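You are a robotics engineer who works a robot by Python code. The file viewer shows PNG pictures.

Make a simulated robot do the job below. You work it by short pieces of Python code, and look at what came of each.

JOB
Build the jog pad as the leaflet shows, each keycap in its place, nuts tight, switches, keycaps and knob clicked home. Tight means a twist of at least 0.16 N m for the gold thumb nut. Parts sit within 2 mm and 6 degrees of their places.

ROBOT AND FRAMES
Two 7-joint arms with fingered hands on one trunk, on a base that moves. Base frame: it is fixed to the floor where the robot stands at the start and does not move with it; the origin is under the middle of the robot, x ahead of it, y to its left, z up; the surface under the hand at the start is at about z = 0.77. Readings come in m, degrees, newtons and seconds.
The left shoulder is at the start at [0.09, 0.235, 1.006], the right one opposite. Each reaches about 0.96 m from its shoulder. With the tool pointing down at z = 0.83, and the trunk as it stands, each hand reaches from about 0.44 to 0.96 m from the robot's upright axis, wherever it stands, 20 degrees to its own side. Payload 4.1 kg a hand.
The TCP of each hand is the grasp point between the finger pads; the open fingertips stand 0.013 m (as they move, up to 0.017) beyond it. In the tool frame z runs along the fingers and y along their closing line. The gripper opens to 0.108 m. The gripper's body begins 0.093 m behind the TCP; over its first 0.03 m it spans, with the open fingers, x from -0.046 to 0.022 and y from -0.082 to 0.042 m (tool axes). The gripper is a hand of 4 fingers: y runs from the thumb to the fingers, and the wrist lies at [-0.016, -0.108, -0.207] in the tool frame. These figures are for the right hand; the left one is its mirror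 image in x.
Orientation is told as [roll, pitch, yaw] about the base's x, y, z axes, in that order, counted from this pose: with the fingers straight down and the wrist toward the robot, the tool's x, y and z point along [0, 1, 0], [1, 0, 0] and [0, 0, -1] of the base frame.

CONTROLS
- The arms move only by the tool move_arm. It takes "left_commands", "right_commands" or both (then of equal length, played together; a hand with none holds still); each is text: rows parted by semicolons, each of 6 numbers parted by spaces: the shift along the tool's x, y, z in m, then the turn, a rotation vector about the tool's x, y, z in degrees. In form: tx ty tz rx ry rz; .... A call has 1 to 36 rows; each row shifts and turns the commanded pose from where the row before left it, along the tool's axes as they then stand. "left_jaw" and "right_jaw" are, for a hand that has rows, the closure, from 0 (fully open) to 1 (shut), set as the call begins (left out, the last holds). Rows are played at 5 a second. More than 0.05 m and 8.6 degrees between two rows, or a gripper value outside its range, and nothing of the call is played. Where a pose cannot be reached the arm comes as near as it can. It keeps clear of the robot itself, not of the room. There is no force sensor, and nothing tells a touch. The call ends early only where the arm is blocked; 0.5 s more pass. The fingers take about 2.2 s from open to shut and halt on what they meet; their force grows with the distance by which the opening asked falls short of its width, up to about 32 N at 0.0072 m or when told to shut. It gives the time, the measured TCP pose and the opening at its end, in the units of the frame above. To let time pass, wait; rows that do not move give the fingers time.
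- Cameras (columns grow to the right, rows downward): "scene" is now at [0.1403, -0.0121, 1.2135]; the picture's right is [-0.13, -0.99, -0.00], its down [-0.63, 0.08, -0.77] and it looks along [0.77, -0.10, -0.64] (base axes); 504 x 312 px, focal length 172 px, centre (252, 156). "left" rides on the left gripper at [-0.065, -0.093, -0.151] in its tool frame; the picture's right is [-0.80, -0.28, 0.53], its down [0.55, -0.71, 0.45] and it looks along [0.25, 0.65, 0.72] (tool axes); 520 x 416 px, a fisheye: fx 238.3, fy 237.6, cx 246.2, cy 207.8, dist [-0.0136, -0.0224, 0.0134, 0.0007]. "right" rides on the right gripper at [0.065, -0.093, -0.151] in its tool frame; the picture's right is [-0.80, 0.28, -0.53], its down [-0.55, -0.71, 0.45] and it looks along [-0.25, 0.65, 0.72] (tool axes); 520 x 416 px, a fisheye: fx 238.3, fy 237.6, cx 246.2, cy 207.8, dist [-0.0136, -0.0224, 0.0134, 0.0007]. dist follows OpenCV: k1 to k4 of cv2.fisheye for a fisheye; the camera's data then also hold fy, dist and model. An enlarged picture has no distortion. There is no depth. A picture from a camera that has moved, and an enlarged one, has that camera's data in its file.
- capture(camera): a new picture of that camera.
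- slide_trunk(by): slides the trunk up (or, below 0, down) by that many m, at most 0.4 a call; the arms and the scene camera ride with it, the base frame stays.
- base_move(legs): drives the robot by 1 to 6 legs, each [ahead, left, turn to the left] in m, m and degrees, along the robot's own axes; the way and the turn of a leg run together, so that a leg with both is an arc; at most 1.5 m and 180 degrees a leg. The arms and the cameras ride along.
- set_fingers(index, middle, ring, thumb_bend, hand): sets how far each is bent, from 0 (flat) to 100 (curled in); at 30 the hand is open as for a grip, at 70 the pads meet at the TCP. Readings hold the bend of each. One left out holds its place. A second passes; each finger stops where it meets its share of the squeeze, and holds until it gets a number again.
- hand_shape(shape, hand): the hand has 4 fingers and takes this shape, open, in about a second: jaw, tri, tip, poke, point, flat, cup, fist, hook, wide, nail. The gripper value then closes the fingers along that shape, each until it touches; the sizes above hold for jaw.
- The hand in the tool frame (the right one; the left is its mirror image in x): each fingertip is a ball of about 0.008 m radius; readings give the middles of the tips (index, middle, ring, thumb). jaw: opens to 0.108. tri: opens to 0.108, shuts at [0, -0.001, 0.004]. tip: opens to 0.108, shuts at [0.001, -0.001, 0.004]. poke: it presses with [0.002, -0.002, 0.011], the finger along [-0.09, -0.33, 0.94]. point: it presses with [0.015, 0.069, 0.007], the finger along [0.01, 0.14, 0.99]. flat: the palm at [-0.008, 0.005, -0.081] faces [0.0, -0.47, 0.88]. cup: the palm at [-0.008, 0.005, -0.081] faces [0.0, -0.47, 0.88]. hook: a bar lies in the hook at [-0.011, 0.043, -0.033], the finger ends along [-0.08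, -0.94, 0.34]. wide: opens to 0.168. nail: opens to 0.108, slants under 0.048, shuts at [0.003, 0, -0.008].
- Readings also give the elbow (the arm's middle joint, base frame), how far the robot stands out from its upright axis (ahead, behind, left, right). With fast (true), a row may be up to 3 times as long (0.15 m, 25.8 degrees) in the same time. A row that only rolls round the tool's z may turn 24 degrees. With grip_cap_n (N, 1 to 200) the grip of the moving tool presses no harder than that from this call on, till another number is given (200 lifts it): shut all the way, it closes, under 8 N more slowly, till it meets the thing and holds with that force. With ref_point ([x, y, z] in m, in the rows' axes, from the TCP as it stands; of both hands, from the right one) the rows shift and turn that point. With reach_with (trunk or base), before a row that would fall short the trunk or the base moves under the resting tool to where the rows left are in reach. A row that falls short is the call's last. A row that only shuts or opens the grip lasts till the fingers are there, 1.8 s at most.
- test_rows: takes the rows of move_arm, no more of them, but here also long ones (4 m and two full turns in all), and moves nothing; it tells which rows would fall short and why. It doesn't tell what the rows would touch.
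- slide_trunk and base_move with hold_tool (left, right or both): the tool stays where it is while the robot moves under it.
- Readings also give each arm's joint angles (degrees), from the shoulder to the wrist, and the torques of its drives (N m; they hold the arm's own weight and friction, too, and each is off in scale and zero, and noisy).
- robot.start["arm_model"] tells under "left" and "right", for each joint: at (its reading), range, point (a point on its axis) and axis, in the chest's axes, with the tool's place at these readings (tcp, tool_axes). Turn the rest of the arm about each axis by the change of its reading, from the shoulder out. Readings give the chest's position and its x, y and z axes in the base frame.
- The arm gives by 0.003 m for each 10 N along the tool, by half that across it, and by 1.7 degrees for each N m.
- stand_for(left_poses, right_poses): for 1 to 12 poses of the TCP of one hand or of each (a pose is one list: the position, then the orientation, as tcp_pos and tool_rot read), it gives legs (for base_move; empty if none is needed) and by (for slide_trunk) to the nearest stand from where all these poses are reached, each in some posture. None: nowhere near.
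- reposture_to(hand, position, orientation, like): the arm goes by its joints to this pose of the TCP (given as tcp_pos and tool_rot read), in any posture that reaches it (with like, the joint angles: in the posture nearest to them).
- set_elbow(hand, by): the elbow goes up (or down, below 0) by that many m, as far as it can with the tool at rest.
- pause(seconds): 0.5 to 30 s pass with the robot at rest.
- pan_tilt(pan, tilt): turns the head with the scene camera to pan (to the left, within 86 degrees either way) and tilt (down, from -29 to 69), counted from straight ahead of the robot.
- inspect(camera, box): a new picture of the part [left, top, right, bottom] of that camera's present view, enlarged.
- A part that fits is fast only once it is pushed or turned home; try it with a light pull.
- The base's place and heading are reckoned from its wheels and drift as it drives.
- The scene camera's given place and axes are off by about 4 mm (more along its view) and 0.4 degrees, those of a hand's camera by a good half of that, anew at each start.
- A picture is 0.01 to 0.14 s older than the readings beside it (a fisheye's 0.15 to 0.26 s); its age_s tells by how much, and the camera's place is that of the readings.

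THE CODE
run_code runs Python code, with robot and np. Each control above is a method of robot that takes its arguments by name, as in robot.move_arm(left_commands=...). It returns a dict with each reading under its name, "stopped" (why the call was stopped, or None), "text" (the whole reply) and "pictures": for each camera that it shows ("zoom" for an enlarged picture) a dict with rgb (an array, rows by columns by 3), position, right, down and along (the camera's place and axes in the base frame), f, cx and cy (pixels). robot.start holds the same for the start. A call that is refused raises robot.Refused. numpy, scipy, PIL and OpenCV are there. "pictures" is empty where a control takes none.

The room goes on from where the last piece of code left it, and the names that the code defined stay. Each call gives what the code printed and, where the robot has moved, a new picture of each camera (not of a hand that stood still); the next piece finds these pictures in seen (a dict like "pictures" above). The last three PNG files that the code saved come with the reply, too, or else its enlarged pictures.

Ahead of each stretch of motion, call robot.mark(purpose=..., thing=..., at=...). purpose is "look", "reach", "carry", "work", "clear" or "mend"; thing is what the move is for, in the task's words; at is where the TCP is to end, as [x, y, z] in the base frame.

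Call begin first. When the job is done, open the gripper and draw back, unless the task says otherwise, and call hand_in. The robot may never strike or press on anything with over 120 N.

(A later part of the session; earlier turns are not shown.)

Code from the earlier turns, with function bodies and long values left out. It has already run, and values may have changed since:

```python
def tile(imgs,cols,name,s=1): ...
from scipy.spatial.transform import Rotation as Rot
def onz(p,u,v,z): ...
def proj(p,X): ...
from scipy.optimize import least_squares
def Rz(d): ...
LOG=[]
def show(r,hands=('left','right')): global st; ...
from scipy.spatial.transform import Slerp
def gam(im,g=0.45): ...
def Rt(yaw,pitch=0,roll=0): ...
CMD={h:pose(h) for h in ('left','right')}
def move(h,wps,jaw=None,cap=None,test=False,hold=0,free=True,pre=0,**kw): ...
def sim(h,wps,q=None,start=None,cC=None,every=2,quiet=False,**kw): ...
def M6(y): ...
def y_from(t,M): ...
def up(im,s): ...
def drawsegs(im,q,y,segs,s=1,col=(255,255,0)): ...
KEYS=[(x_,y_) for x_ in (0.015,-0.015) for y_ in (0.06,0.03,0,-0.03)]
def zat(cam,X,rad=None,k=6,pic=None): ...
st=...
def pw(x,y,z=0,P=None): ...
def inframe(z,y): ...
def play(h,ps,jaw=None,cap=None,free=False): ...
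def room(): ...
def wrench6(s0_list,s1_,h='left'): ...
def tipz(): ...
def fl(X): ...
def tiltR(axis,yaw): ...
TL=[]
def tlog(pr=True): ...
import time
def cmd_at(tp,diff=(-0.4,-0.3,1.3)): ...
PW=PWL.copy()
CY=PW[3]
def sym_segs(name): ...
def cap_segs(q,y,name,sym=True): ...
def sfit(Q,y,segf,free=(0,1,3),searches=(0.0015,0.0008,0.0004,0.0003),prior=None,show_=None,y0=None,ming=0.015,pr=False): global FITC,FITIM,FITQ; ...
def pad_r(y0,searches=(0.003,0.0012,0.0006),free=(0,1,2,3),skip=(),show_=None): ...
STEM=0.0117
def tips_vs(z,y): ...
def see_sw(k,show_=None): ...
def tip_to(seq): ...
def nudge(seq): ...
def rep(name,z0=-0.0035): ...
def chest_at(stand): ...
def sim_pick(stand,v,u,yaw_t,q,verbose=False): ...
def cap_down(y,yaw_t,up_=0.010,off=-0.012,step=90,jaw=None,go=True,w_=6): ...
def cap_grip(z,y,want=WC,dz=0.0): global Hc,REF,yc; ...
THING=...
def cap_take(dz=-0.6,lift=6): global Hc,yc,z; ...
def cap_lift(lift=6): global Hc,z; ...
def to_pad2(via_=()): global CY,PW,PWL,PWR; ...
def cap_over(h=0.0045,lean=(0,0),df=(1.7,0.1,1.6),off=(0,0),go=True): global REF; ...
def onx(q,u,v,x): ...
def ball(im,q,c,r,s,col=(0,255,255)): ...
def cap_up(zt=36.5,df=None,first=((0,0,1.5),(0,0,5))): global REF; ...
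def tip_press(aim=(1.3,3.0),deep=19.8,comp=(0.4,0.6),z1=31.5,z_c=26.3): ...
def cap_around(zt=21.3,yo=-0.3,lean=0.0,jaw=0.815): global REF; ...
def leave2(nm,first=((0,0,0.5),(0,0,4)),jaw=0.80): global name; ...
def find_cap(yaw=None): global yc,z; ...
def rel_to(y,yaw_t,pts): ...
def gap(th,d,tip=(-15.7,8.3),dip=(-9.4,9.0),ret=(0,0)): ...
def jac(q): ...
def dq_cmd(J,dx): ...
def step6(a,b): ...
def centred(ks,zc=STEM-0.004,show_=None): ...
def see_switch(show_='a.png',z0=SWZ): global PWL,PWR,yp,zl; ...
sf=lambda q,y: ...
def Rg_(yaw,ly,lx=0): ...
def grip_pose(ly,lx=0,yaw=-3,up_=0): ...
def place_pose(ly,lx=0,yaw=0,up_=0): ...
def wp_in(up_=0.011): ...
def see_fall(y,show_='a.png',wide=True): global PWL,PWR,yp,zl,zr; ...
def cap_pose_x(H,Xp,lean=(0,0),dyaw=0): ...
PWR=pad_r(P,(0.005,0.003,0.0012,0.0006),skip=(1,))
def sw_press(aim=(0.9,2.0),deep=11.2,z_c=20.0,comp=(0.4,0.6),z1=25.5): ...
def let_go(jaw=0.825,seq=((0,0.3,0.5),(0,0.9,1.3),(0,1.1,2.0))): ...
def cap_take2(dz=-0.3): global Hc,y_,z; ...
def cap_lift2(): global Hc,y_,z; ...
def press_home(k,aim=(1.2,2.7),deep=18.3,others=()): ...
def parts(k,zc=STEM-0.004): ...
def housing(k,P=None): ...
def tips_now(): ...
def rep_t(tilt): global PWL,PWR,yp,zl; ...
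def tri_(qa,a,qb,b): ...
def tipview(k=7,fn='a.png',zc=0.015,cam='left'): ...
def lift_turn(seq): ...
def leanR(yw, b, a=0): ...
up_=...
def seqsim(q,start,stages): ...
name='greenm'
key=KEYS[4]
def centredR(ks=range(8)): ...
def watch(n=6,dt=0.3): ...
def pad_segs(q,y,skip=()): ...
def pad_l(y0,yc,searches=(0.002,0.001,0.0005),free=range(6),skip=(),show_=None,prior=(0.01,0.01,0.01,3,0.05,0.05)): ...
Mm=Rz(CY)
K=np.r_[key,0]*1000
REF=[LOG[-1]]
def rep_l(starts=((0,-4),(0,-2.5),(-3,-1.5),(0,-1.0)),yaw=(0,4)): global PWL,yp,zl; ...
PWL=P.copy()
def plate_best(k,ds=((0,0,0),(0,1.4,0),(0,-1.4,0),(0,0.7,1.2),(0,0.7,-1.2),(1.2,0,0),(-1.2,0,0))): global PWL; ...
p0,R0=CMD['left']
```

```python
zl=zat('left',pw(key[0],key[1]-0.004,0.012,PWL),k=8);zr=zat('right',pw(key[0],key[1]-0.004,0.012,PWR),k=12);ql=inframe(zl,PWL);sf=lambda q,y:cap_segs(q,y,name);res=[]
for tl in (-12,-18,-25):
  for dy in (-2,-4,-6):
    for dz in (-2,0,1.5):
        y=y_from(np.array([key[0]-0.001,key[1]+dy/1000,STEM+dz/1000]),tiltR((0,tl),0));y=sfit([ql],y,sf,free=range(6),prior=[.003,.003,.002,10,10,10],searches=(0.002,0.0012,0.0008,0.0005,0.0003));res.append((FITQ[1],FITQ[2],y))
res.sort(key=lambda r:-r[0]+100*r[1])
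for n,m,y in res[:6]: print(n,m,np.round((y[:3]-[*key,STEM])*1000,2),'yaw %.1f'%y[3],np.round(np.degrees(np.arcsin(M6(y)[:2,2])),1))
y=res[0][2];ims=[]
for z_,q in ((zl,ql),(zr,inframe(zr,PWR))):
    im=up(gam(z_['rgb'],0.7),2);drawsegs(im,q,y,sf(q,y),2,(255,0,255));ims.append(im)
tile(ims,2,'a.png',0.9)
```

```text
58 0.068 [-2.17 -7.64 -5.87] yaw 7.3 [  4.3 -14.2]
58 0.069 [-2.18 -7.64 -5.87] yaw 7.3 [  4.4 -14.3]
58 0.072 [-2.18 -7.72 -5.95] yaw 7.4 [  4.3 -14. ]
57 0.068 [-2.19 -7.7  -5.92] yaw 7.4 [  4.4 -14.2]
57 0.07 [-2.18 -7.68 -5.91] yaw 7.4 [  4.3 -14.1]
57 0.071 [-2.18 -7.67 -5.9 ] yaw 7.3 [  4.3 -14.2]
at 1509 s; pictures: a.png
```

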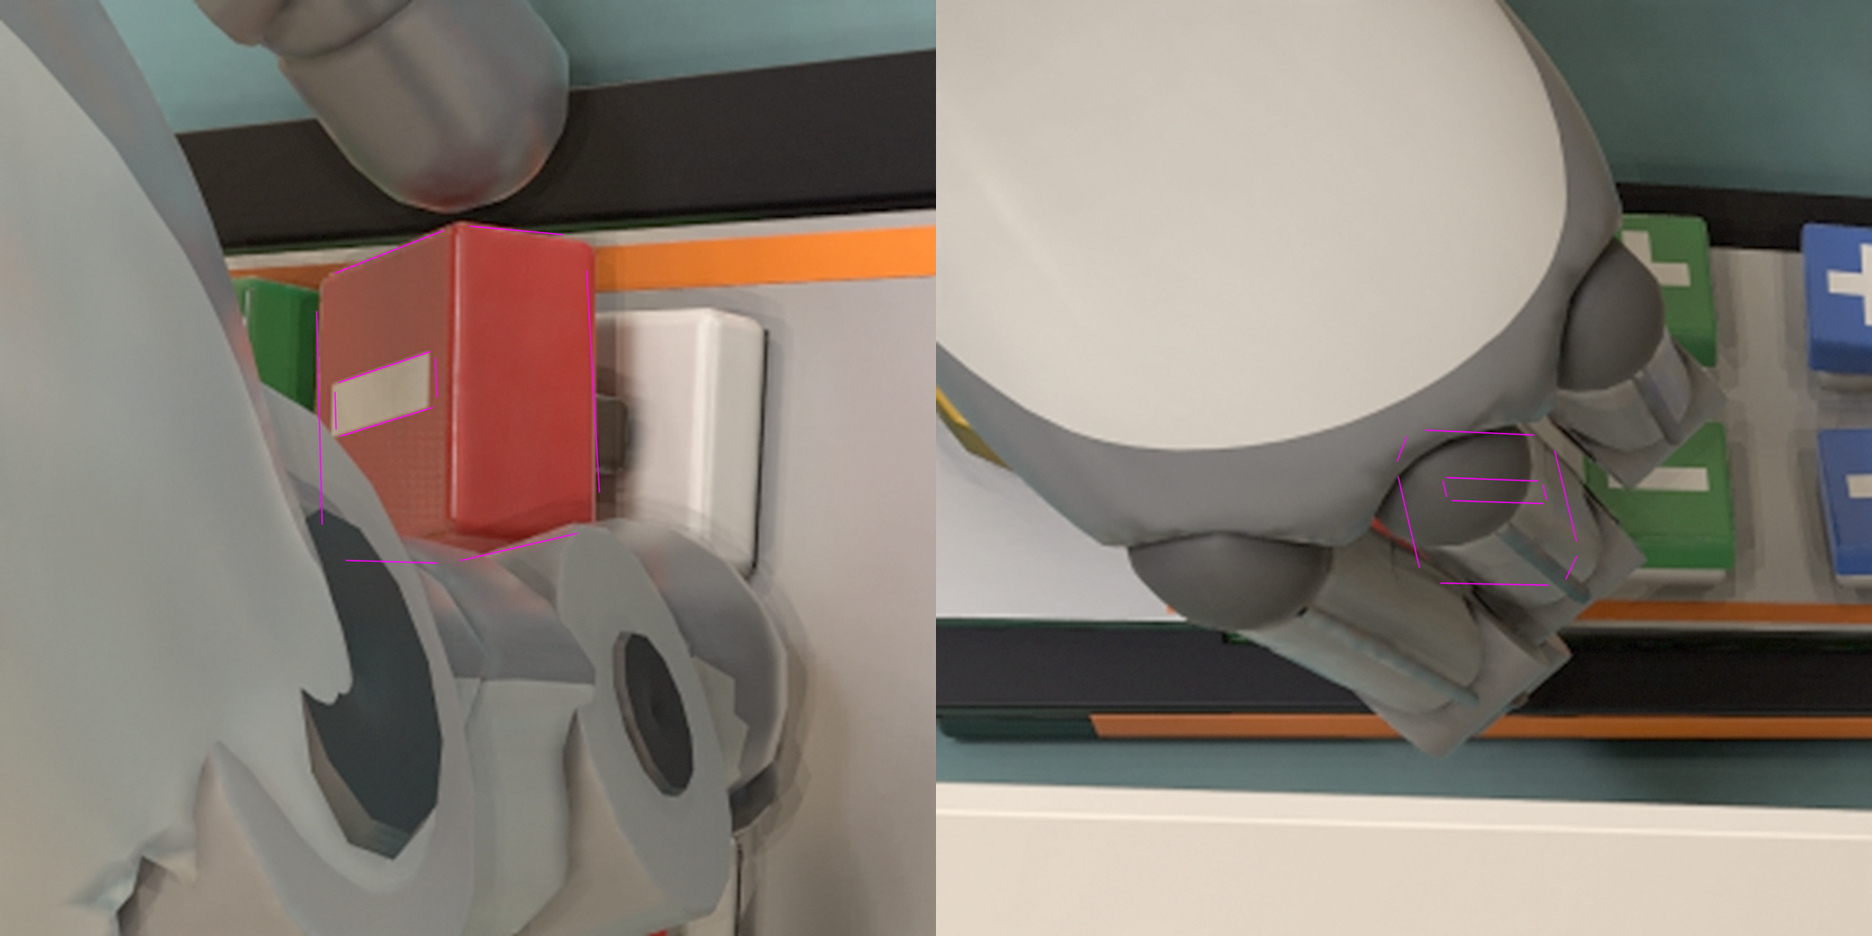

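```python
zl=zat('left',pw(key[0],key[1]-0.004,0.014,PWL),k=12);ql=inframe(zl,PWL);res=[]
for tx in (-25,-15,-5):
 for tl in (-12,-22):
  for yw in (0,10):
   for dz in (0,2.5):
        M=tiltR((tx,tl),0)@Rz(yw);c=onz(ql,*proj(ql,(y[:3]+M6(y)@[0,0,0.0099])[None])[0],STEM+0.009+dz/1000)
        y1=y_from(c-M@[0,0,0.0099],M);y1=sfit([ql],y1,sf,free=range(6),prior=[.003,.003,.002,10,10,10],searches=(0.002,0.0012,0.0008,0.0005,0.0003));res.append((FITQ[1],FITQ[2],y1))
res.sort(key=lambda r:-r[0]+100*r[1])
for n,m,y1 in res[:6]: print(n,m,np.round((y1[:3]-[*key,STEM])*1000,2),'yaw %.1f'%y1[3],np.round(np.degrees(np.arcsin(M6(y1)[:2,2])),1))
y1=res[0][2];im=up(gam(zl['rgb'],0.6),2);im2=im.copy();drawsegs(im,ql,y1,sf(ql,y1),2,(255,0,255));tile([im,im2],2,'a.png',0.9)
```

```text
59 0.084 [-2.05 -7.19 -5.43] yaw 7.0 [  3.8 -13.9]
57 0.069 [-2.15 -7.52 -5.73] yaw 7.3 [  4.2 -14.4]
57 0.07 [-2.15 -7.55 -5.75] yaw 7.3 [  4.2 -14.3]
57 0.071 [-2.15 -7.53 -5.73] yaw 7.3 [  4.2 -14.3]
57 0.071 [-2.15 -7.55 -5.75] yaw 7.3 [  4.2 -14.3]
56 0.068 [-2.16 -7.55 -5.75] yaw 7.3 [  4.2 -14.4]
at 1509 s; pictures: a.png
```

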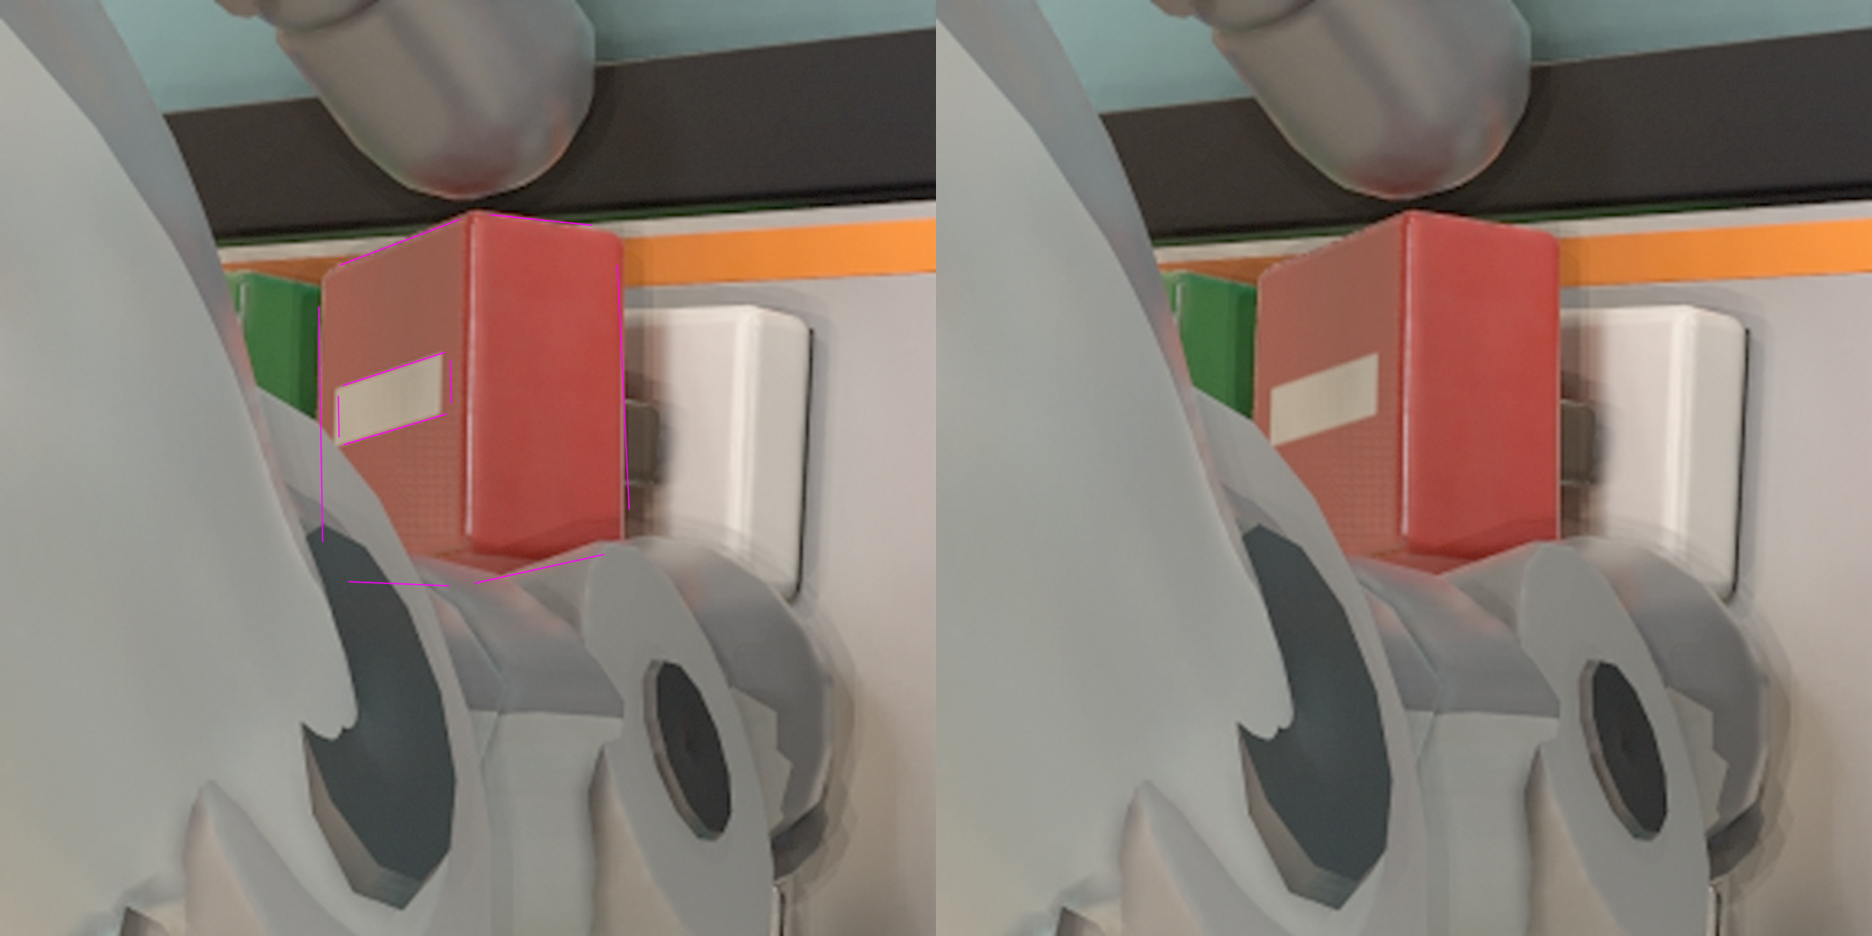

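```python
S_=sym_segs(name);P3=np.array([s[0] for s in S_]+[s[1] for s in S_]);w_,l_=np.abs(P3[:,0]).max(),np.abs(P3[:,1]).max();zt=P3[0,2];print(w_,l_,zt)
X3=np.array([[-w_,-l_,zt],[-w_,l_,zt],[w_,l_,zt],[w_,-l_,zt],[-0.0086,0.0086,0.0096],[0.0086,0.0086,0.0096],[-0.0086,0.0086,0.0003],[-0.0086,-0.0086,0.0096]]);UV=np.array([(336,389),(442,353),(442,414),(336,445),(471,214),(469,545),(620,234),(325,273)])/1.8
f=lambda y:(proj(ql,y[:3]+X3@M6(y).T)-UV).ravel();s_=least_squares(f,y_from(np.array([key[0],key[1]-0.003,STEM]),tiltR((0,-15),0)),x_scale=[1e-3]*3+[1]*3);y1=s_.x
desc=lambda y1:(np.round((y1[:3]-[*key,STEM])*1000,2),'yaw %.1f'%y1[3],np.round(np.degrees(np.arcsin(M6(y1)[:2,2])),1))
print(*desc(y1),np.round(s_.fun,1))
sf2=lambda q,y:[s for s in cap_segs(q,y,name) if not(s[0][0]>0.005 and s[1][0]>0.005)]
y1=sfit([ql],y1,sf2,free=range(6),searches=(0.0006,0.0004,0.0003),show_='a.png');print(*desc(y1),FITQ);t=tipz();print(np.round((t-y1[:3]*1000)@M6(y1),1))
print('underside corners',np.round((y1[:3]+np.array([[a,b,0] for a in (-.0085,.0085) for b in (-.0085,.0085)])@M6(y1).T-[*key,0])*1000,1).tolist(),'stem top in cap',np.round((np.r_[key,STEM]-y1[:3])@M6(y1)*1000,1))
```

```text
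0.00167 0.00615 0.009886437997237896
[-1.05 -3.16 -1.55] yaw 5.7 [  1.9 -16.7] [ 0.5 -1.1  0.4 -0.8  0.1  0.6 -0.1  1.4 -0.2  0.3 -0.2 -0.3 -0.1  0.2 -0.3 -0.3]
[-0.73 -2.52 -0.85] yaw 6.0 [  0.7 -16.5] (65, 63, 0.03)
[[-20.7  -0.5   5.2]
 [ 17.2  16.2   2.1]]
underside corners [[-8.3, -11.5, 8.3], [-10.1, 4.7, 13.1], [8.6, -9.7, 8.6], [6.8, 6.5, 13.4]] stem top in cap [1.  2.6 0.1]
at 1509 s; pictures: a.png
```

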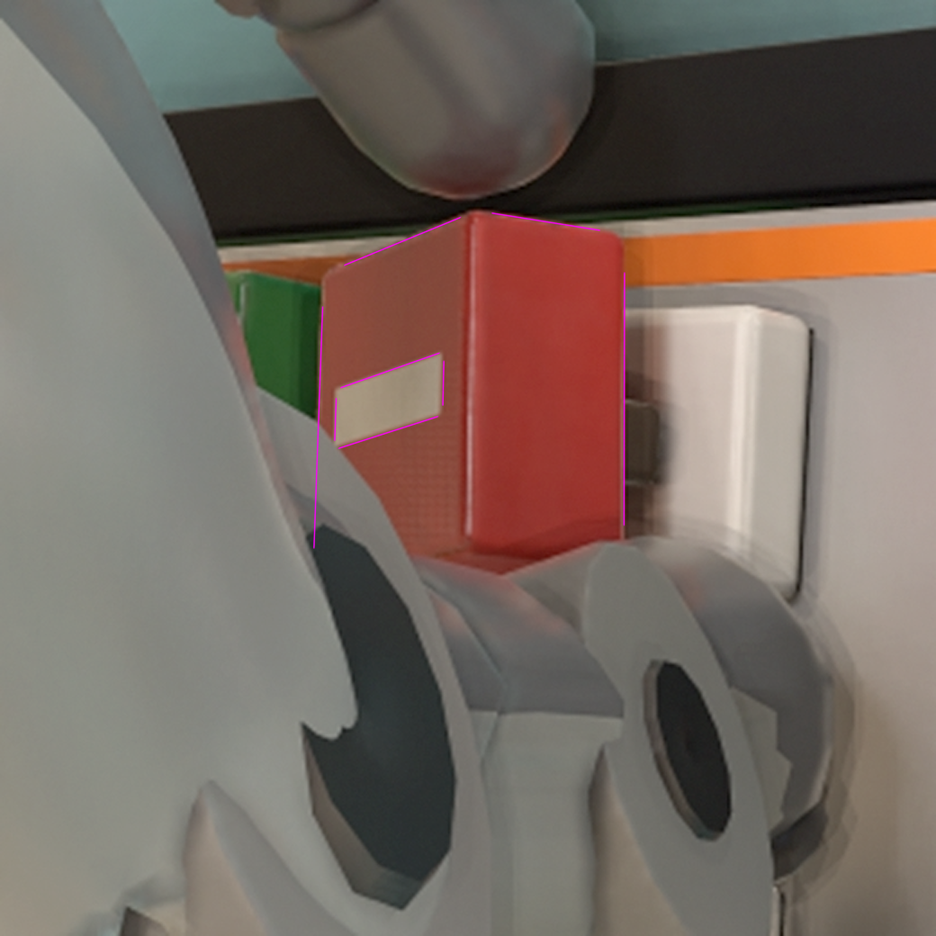

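```python
yp=y1.copy();tlog();Mc=M6(y1);cI=y1[:3]+Mc@np.array([-0.0163,-0.0036,0.0058]);cT=y1[:3]+Mc@np.array([0.0128,0.0133,0.0056])
tI=np.array([-0.0014,0.0169,0.0043]);tT=np.array([-0.0002,-0.0168,0.0040]);t=TL[-1];Rp=t['Rp'];p0,R0=CMD['left']
a=Rp@(tI-tT);a/=np.linalg.norm(a);b=(cI-cT)/np.linalg.norm(cI-cT);ax=np.cross(a,b);D0=Rot.from_rotvec(ax/np.linalg.norm(ax)*np.arcsin(np.linalg.norm(ax))).as_matrix()
print('now lean',np.round(np.degrees(-Rp[:2,2]),1),'turn',np.round(Rot.from_matrix(D0).as_rotvec(degrees=True),1))
for roll in (0,-5,5,-10):
    D=Rot.from_rotvec(b*np.radians(roll)).as_matrix()@D0;Rn=D@Rp;tp=(cI+cT)/2-Rn@(tI+tT)/2-b*0.0006
    op=np.array(st['left_fingertips'])[[0,3]]@Rn.T+tp
    print(roll,'lean',np.round(np.degrees(-Rn[:2,2]),1),'tool',np.round((tp-[*key,0])*1000,1),'open tips',np.round((op-[*key,0])*1000,1).tolist(),'in cap',np.round((op-y1[:3])@Mc*1000,1).tolist())
    pg=p0+Mm@(tp-t['tp']);Rg=Mm@D@Mm.T@R0;Dl=Mm@Mc.T@Mm.T
    sim('left',[(pg,Rg),(pg+up_*0.004,Dl@Rg)],v=0.01,w=4,quiet=True);print('   levelled lean',np.round(np.degrees(-(Mc.T@Rn)[:2,2]),1))
```

```text
tool in plate [-18.39  64.28  20.92] cmd [-16.23  65.68  20.88] diff [-2.16 -1.41  0.05] PWL [ 0.1  -0.24 -0.14] [10.21  0.   -0.01]
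now lean [-9.1 10.5] turn [ 2.6 -5.   4.7]
0 lean [-14.7   7. ] tool [-3.   0.5 21.9] open tips [[-19.3, -11.4, 14.3], [14.4, 11.9, 20.9]] in cap [[-19.4, -5.6, 5.6], [16.7, 15.0, 5.7]]
rows 9 worst (0.024, 'back', 1, 0) end [ 37  66 -50 106  92 -39 -71] 
   levelled lean [-12.9  23.8]
-5 lean [-12.    2.9] tool [-2.8  0.2 21.9] open tips [[-19.3, -11.4, 14.3], [14.4, 11.9, 20.8]] in cap [[-19.4, -5.6, 5.6], [16.7, 15.0, 5.6]]
rows 9 worst (0.021, 'back', 1, 0) end [ 39  65 -50 103  95 -45 -70] 
   levelled lean [-10.6  19.9]
5 lean [-17.3  11. ] tool [-3.2  0.9 21.9] open tips [[-19.3, -11.5, 14.3], [14.4, 11.9, 20.9]] in cap [[-19.4, -5.6, 5.6], [16.7, 15.0, 5.7]]
rows 9 worst (0.025, 'back', 1, 0) end [ 35  67 -50 108  88 -33 -71] 
   levelled lean [-15.   27.5]
-10 lean [-9.2 -1.2] tool [-2.6 -0.1 21.9] open tips [[-19.4, -11.4, 14.3], [14.4, 11.9, 20.8]] in cap [[-19.4, -5.5, 5.6], [16.7, 15.0, 5.6]]
rows 10 worst (0.015, 'back', 1, 8) end [ 41  63 -50  99  99 -50 -70] 
   levelled lean [-8.2 15.8]
at 1509 s; pictures: none, as the robot has not moved
```

```python
def see_perch(y,show_='a.png',first=None):
    global zl,yp
    plate_best(KEYS.index(key));zl=zat('left',pw(*y[:3],PWL)+[0,0,0.005],k=12);q=inframe(zl,PWL);best=None
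    for d in ((0,0,0),(0,0.001,0),(0,-0.001,0),(0.001,0,0),(-0.001,0,0)):
        y2=y.copy();y2[:3]+=d;y2=sfit([q],y2,sf2,free=(0,1,3),searches=(first or 0.0012,));y2=sfit([q],y2,sf2,free=range(6),prior=[.003,.003,.003,10,10,10],searches=(0.0008,0.0005,0.0003))
        sc=FITQ[1]-200*FITQ[2]
        if best is None or sc>best[0]: best=(sc,y2)
    yp=sfit([q],best[1],sf2,free=range(6),searches=(0.0003,),show_=show_);print('  cap',*desc(yp),FITQ);tlog();t=tipz()
    print('  tips',np.round(tips_now(),1).tolist(),'in cap',np.round((t-yp[:3]*1000)@M6(yp),1).tolist(),'F',np.round(wrench6(REF,st)[0][:3],1),room());return yp
D=Rot.from_rotvec(b*np.radians(-5)).as_matrix()@D0;Rn=D@Rp;tp=(cI+cT)/2-Rn@(tI+tT)/2-b*0.0006;pg=p0+Mm@(tp-t['tp']);Rg=Mm@D@Mm.T@R0
robot.mark(purpose='mend',thing=THING[name],at=fl(pg));sl=Slerp([0,1],Rot.from_matrix([R0,Rg]))
play('left',[(p0+(pg-p0)*s,sl(s).as_matrix()) for s in (0.12,0.35,0.62,0.86,1.0)]);time.sleep(0.6);y1=see_perch(y1)
```

```text
t 1510.4 stopped None base [0.2738, -0.2487, -45.2] chest [0.2801, -0.2484, 1.1947]
left [0.9309, -0.4934, 0.8102] vu [ 0.3816 -0.5455  0.8102] [9.6, 8.3, -132.9] w 0.0251 q [48.3, 61.5, -57.6, 99.0, 89.9, -56.4, -52.4]
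  rows 5 err mm [ 0.3 -0.5  0.3] deg [ 0.24 -0.1   0.  ] [60.0, 97.0, 98.0, 61.0]
  cap [-0.43 -1.76 -1.14] yaw 7.3 [  1.4 -16.7] (71, 69, 0.026)
  tool in plate [-16.02  61.49  22.33] cmd [-15.64  61.65  21.9 ] diff [-0.38 -0.16  0.44] PWL [1.11 0.51 0.33] [10.16  0.01  0.01]
  tips [[-17.5, -10.1, 14.5], [16.8, 13.0, 22.2]] in cap [[-17.9, -4.6, 5.8], [19.1, 15.2, 7.3]] F [ 1.7  1.6 -0.8] (0.032, 'back')
at 1510 s; pictures: scene, left, a.png
```

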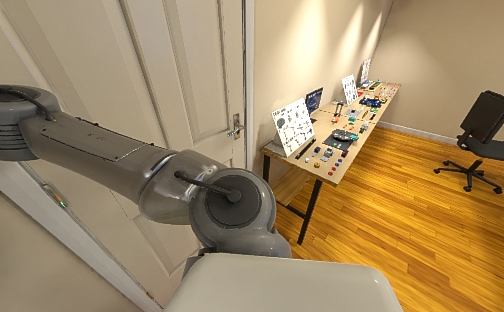

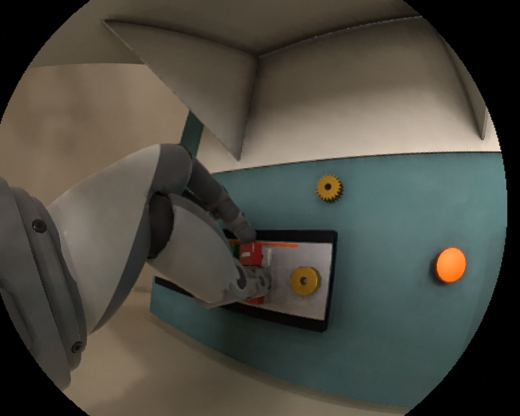

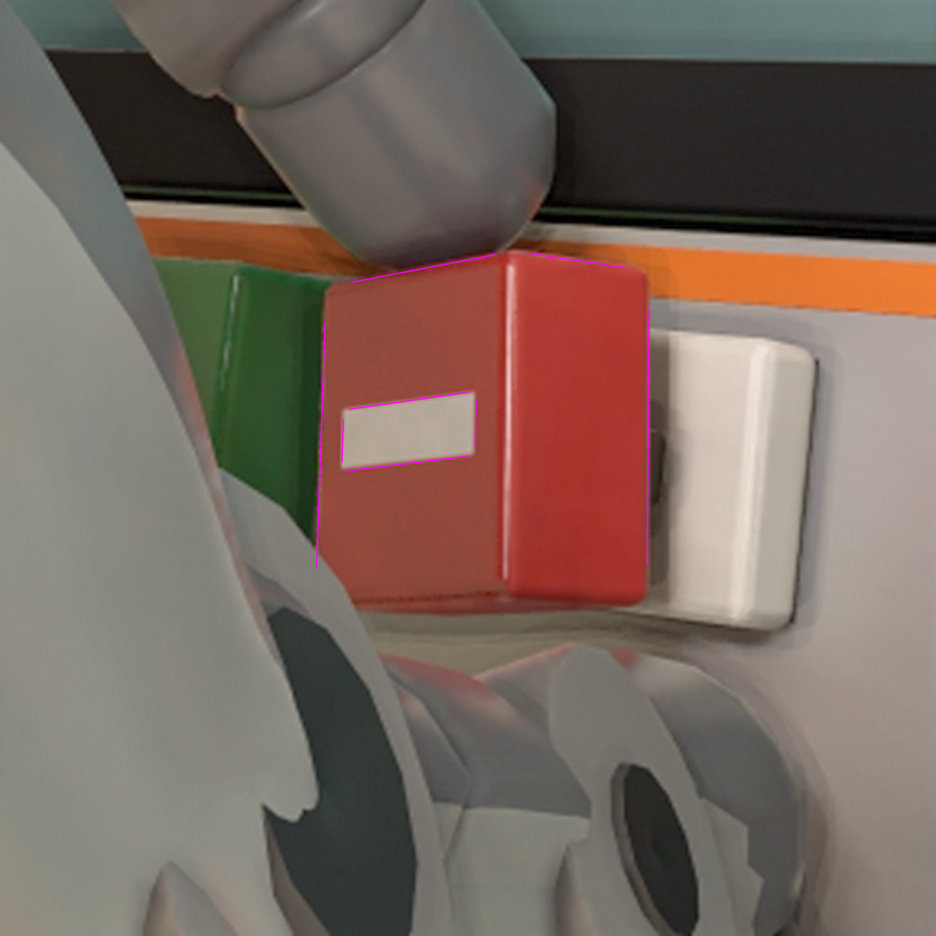

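```python
nudge([(-0.9,-0.3,-0.4),(-1.6,-0.5,-0.7),(-1.7,-0.5,-0.7)]);time.sleep(0.6);y1=see_perch(y1)
```

```text
t 1511.1 stopped None base [0.2738, -0.2487, -45.2] chest [0.2799, -0.2482, 1.1948]
left [0.9306, -0.4941, 0.8092] vu [ 0.3812 -0.5462  0.8092] [9.4, 8.3, -132.7] w 0.0236 q [48.3, 61.4, -57.7, 99.1, 89.6, -56.3, -52.1]
  rows 3 err mm [ 1.5 -0.4  0. ] deg [0.37 0.04 0.23] [60.0, 97.0, 98.0, 62.0]
  cap [-0.46 -1.56 -0.77] yaw 7.3 [  1.3 -16.6] (70, 68, 0.034)
  tool in plate [-16.52  61.48  22.46] cmd [-17.34  61.15  21.2 ] diff [0.81 0.33 1.27] PWL [ 0.77 -0.78 -1.54] [10.18 -0.   -0.  ]
  tips [[-18.0, -10.1, 14.6], [17.4, 13.7, 21.7]] in cap [[-18.4, -4.9, 5.6], [19.8, 15.3, 6.4]] F [1.4 3.4 1.2] (0.034, 'back')
at 1511 s; pictures: scene, a.png
```

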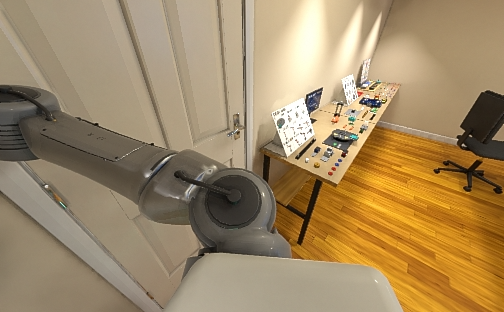

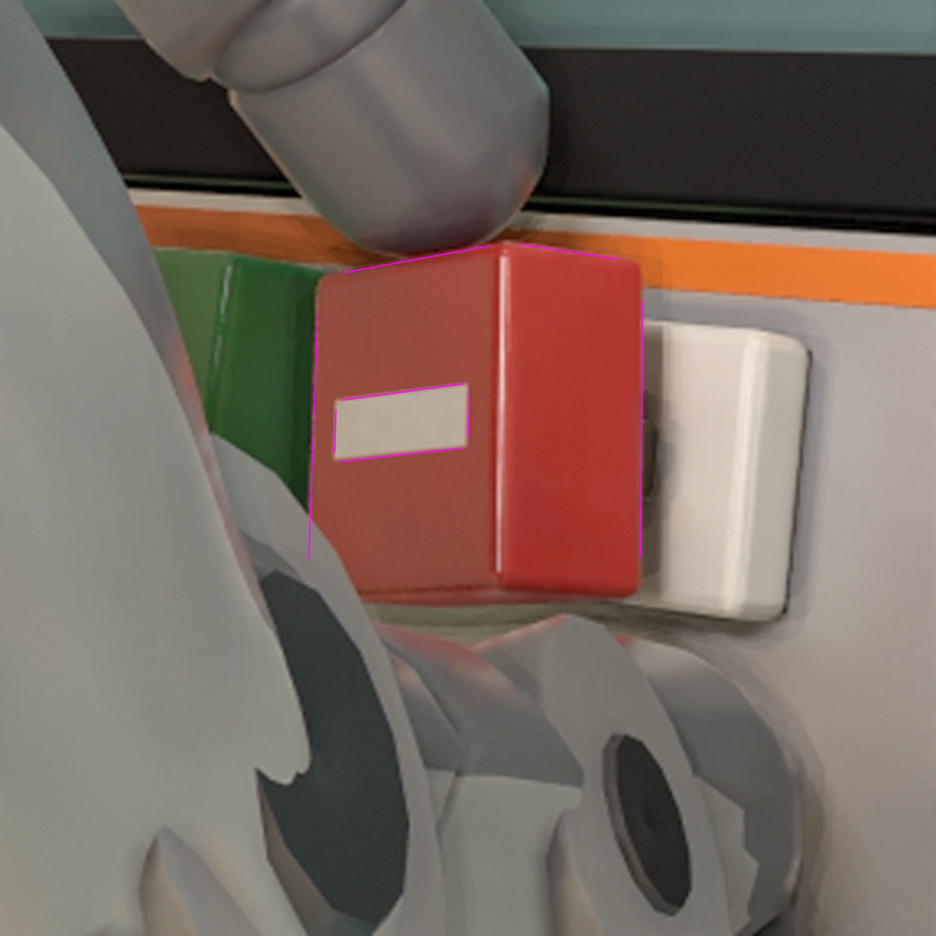

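```python
p0,R0=CMD['left'];play('left',[(p0+Mm@np.array([-0.0005,-0.0002,0]),R0)]*4,jaw=1.0,cap=3);time.sleep(0.4);y1=see_perch(y1,first=0.002)
```

```text
t 1513.1 stopped None base [0.2738, -0.2487, -45.2] chest [0.2802, -0.2481, 1.1947]
left [0.9286, -0.4926, 0.8092] vu [ 0.3795 -0.5444  0.8092] [9.4, 8.2, -132.7] w 0.0095 q [48.2, 61.4, -57.7, 99.3, 89.5, -56.2, -51.9]
  rows 4 err mm [-0.   1.4  0. ] deg [0.3  0.11 0.23] [71.0, 97.0, 99.0, 63.0]
  cap [ 0.23 -4.17 -4.09] yaw 1.0 [ -0.4 -22.1] (29, 22, 0.024)
  tool in plate [-17.61  62.09  21.3 ] cmd [-17.84  60.95  21.2 ] diff [0.23 1.14 0.1 ] PWL [ 0.57 -0.57 -1.34] [10.27 -0.01 -0.02]
  tips [[-7.0, 1.0, 17.4], [13.7, 11.9, 20.4]] in cap [[-7.0, 8.6, 7.2], [13.9, 19.4, 5.7]] F [ 2.   4.1 -0.5] (0.035, 'back')
at 1528 s; pictures: scene, left, a.png
```

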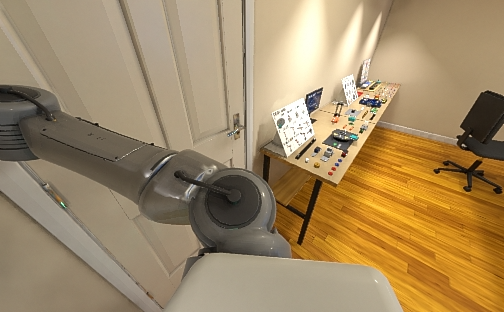

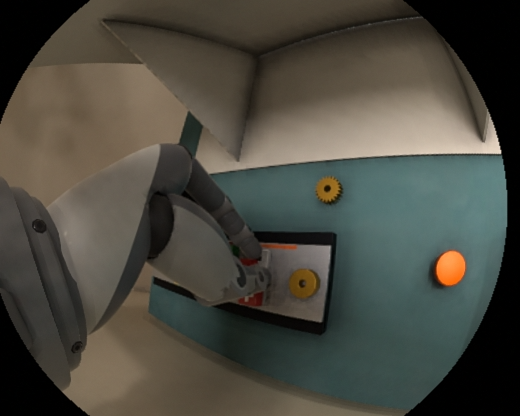

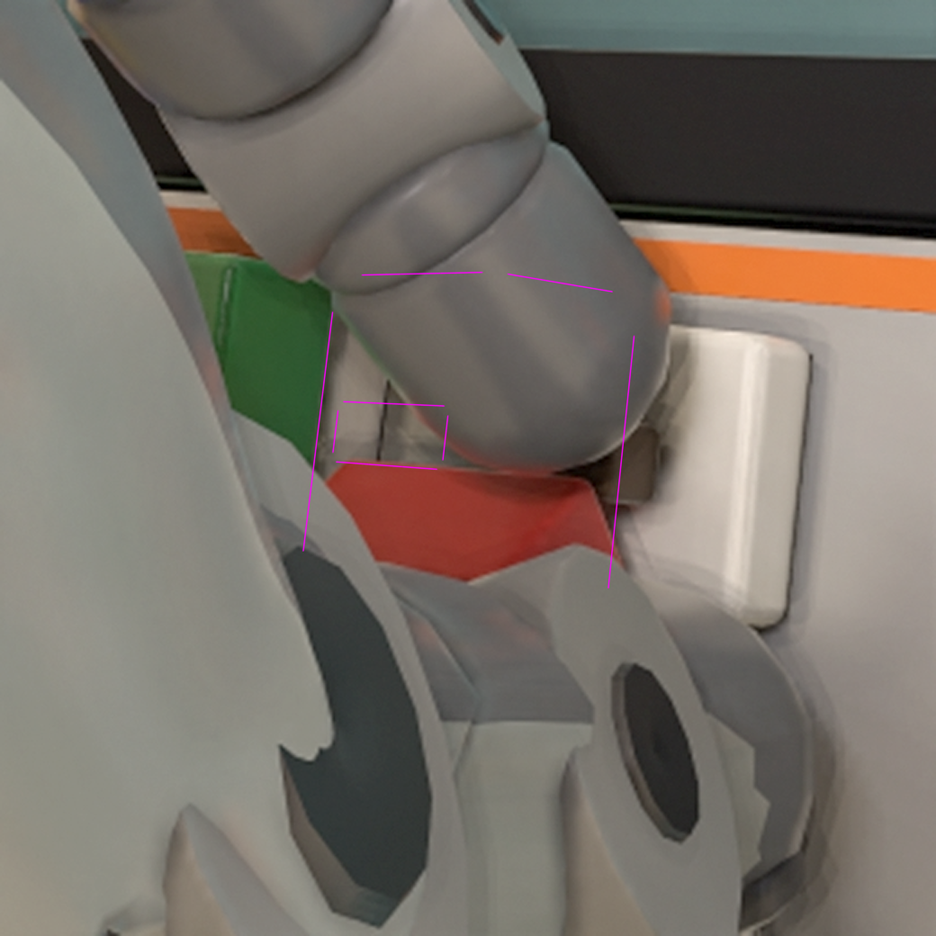

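```python
show(robot.pause(seconds=0.5),());print(st['left_bend'],np.round(np.array(st['left_fingertips'])[[0,3]]*1000,1).tolist())
zl=zat('left',pw(0,0.055,0.012,PWL),k=6);zr=zat('right',pw(0,0.055,0.012,PWR),k=9);tile([up(gam(zl['rgb'],0.6),2),up(gam(zr['rgb'],0.6),2)],2,'a.png',0.9);print(tips_now())
```

```text
t 1530.8 stopped None base [0.2738, -0.2487, -45.2] chest [0.2802, -0.2481, 1.1947]
[71.0, 97.0, 99.0, 63.0] [[-2.3, 4.7, 2.9], [1.4, -18.6, 3.9]]
[[-7.   1.  17.4]
 [13.7 11.9 20.4]]
at 1531 s; pictures: scene, a.png
```

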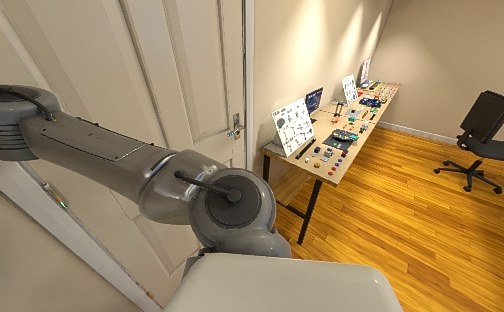

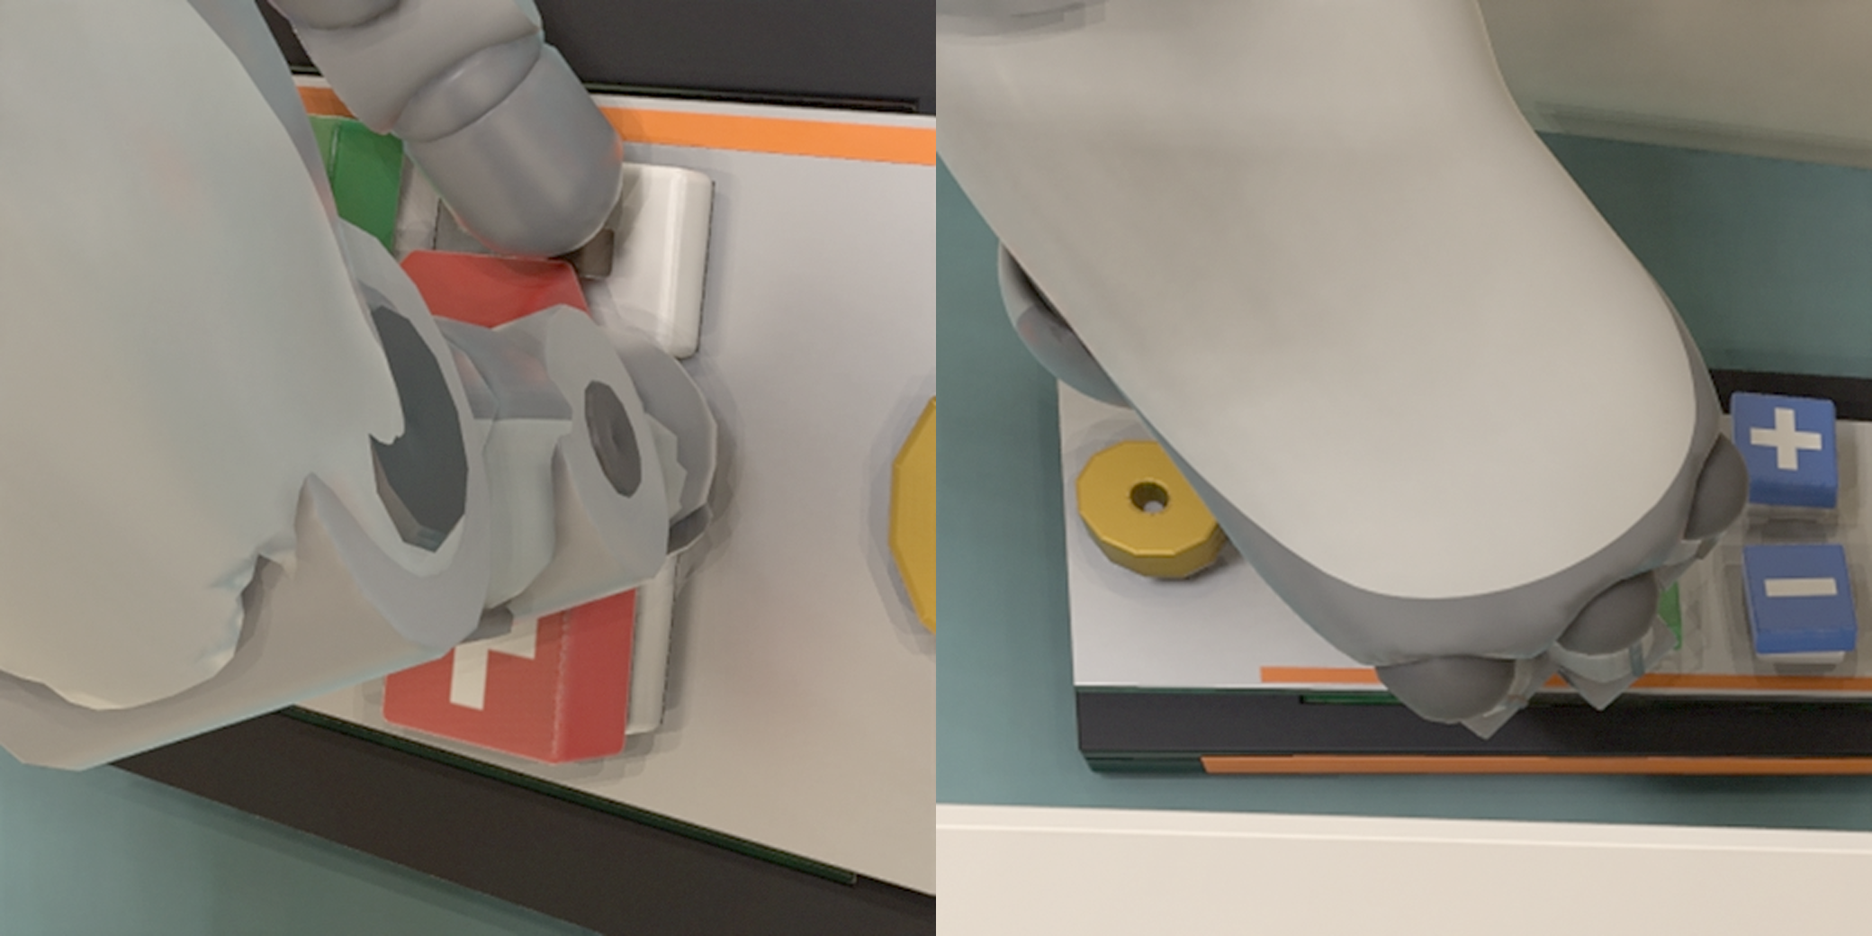

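```python
p0,R0=CMD['left'];robot.mark(purpose='mend',thing=THING[name],at=fl(p0+up_*0.018))
play('left',[(p0+Mm@np.array(d)/1000,R0) for d in ((0,0,0.3),(0,0.2,1.0),(0,0.5,2.5),(0,0.7,5),(0,0.8,9),(0,0.8,14),(0,0.8,17))],jaw=0.775,cap=8);time.sleep(0.6)
plate_best(4);zl=zat('left',pw(0,0.055,0.012,PWL),k=6);zr=zat('right',pw(0,0.055,0.012,PWR),k=9);tile([up(gam(zl['rgb'],0.6),2),up(gam(zr['rgb'],0.6),2)],2,'a.png',0.9);print(tips_now())
```

```text
t 1533.9 stopped None base [0.2738, -0.2487, -45.2] chest [0.2802, -0.2488, 1.1947]
left [0.9286, -0.4931, 0.8258] vu [ 0.3794 -0.5449  0.8258] [9.6, 8.2, -132.9] w 0.0244 q [49.0, 62.4, -56.9, 100.6, 90.5, -57.3, -51.4]
  rows 7 err mm [ 0.1  0.1 -0.4] deg [ 0.16 -0.03  0.  ] [61.0, 93.0, 95.0, 60.0]
[[-17.5  -8.9  29.4]
 [ 14.   12.2  37.3]]
at 1534 s; pictures: scene, left, a.png
```

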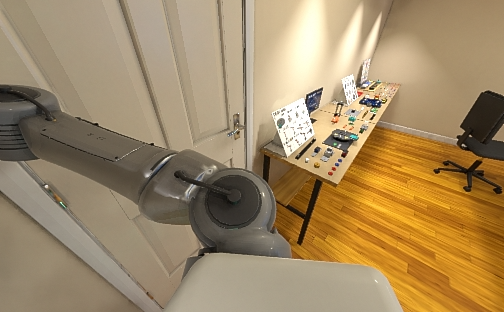

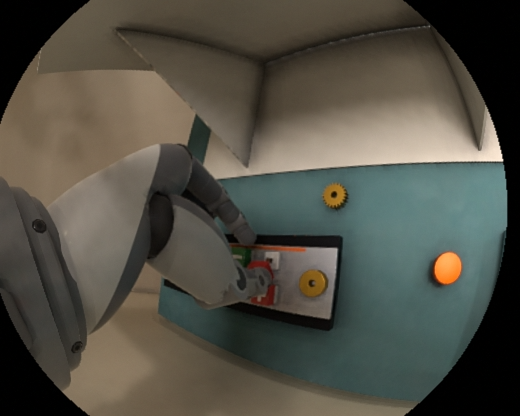

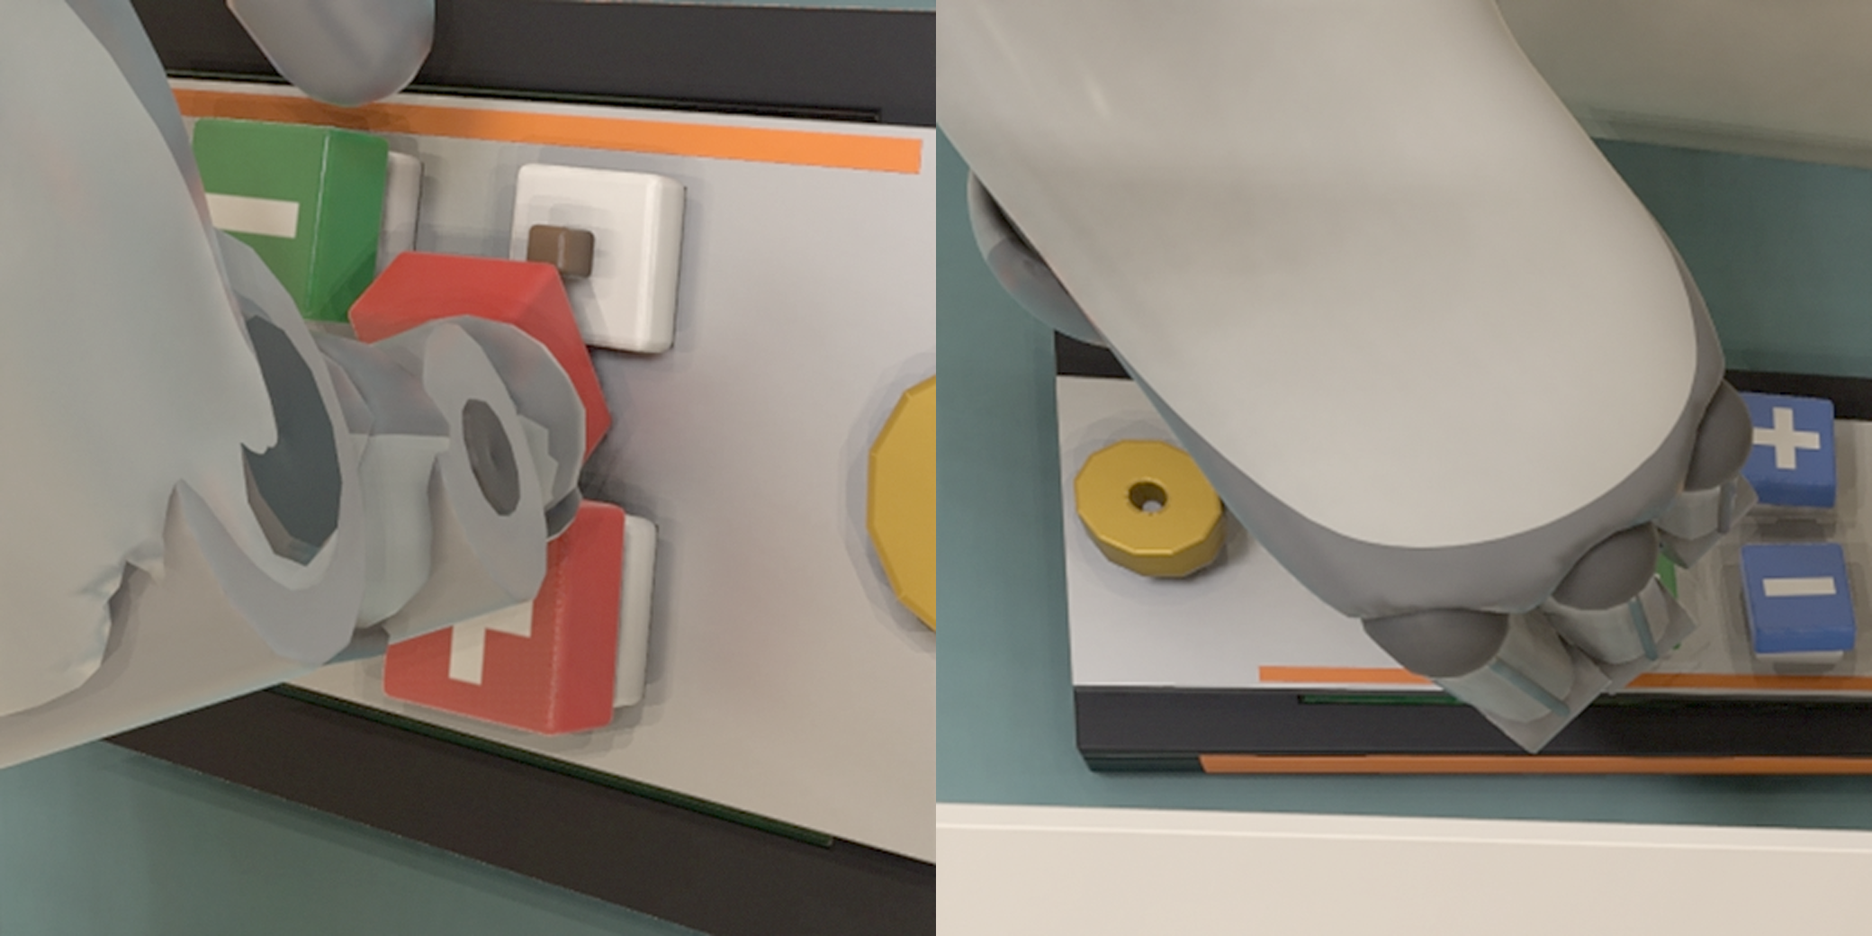

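```python
Rv=Rt(CY-90);pg=cmd_at(K+[12,2,42],(0,-2,0.5));p0,R0=CMD['left'];robot.mark(purpose='mend',thing=THING[name],at=fl(pg))
wp=[(p0+up_*0.003,None),(pg,Rv)];sim('left',wp,v=0.01,w=6,blend=0.003,quiet=True);move('left',wp,v=0.01,w=6,blend=0.003,free=False);time.sleep(0.6);REF=[LOG[-1]]
PWL=PW.copy();PWL[4:]=0;PWL=pad_l(PWL,0.06,(0.003,0.0012,0.0006,0.0004),skip=(4,0));plate_best(4);PWR=pad_r(PWR,(0.002,0.001,0.0005),skip=(4,))
zl=zat('left',pw(-0.004,0.055,0.010,PWL),k=8);zr=zat('right',pw(-0.004,0.055,0.010,PWR),k=12);Q=[inframe(zl,PWL),inframe(zr,PWR)];res=[]
for th in (40,48,56):
  for dy in (-8,-5,-2):
    M=Rot.from_euler('y',th,degrees=True).as_matrix();low=np.array([key[0]+0.0125,key[1]+dy/1000,0.0004]);y1=y_from(low-M@[0.0089,0,0],M)
    y1=sfit(Q,y1,sf,free=(0,1,2),searches=(0.002,0.0012));y1=sfit(Q,y1,sf,free=range(6),prior=[.002,.002,.002,8,8,8],searches=(0.001,0.0006,0.0004));res.append((FITQ[1],FITQ[2],y1))
res.sort(key=lambda r:-r[0]+100*r[1])
for n,m,y1 in res[:4]: print(n,m,*desc(y1))
y1=sfit(Q,res[0][2],sf,free=range(6),searches=(0.0004,),show_='a.png');yp=y1;tlog();print(tips_now())
```

```text
rows 12 worst (0.036, 'back', 1, 0) end [ 38  64 -52 108  59 -47  18] 
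t 1536.7 stopped None base [0.2738, -0.2487, -45.2] chest [0.2807, -0.2495, 1.195]
left [0.9421, -0.4882, 0.8295] vu [ 0.3934 -0.5418  0.8295] [-0.1, 0.1, -79.4] w 0.0244 q [37.3, 64.6, -51.2, 108.6, 58.3, -47.0, 17.8]
  rows 12 err mm [-0.6  0.2  0. ] deg [0.08 0.12 0.44] [61.0, 93.0, 95.0, 60.0]
164 0.049 [ 7.85 -6.58 -5.51] yaw 2.7 [40.5 -0.5]
162 0.047 [ 7.84 -6.56 -5.47] yaw 2.8 [40.4 -0.5]
162 0.047 [ 7.84 -6.56 -5.47] yaw 2.8 [40.4 -0.5]
162 0.049 [ 7.84 -6.56 -5.47] yaw 2.8 [40.4 -0.5]
  tool in plate [-3.53 63.06 41.73] cmd [-3.  64.  41.5] diff [-0.53 -0.94  0.23] PWL [ 0.34  0.73 -0.15] [10.65  0.1   0.08]
[[ 10.  -15.4  36.4]
 [ 12.5  23.2  38.3]]
at 1537 s; pictures: scene, left, a.png
```

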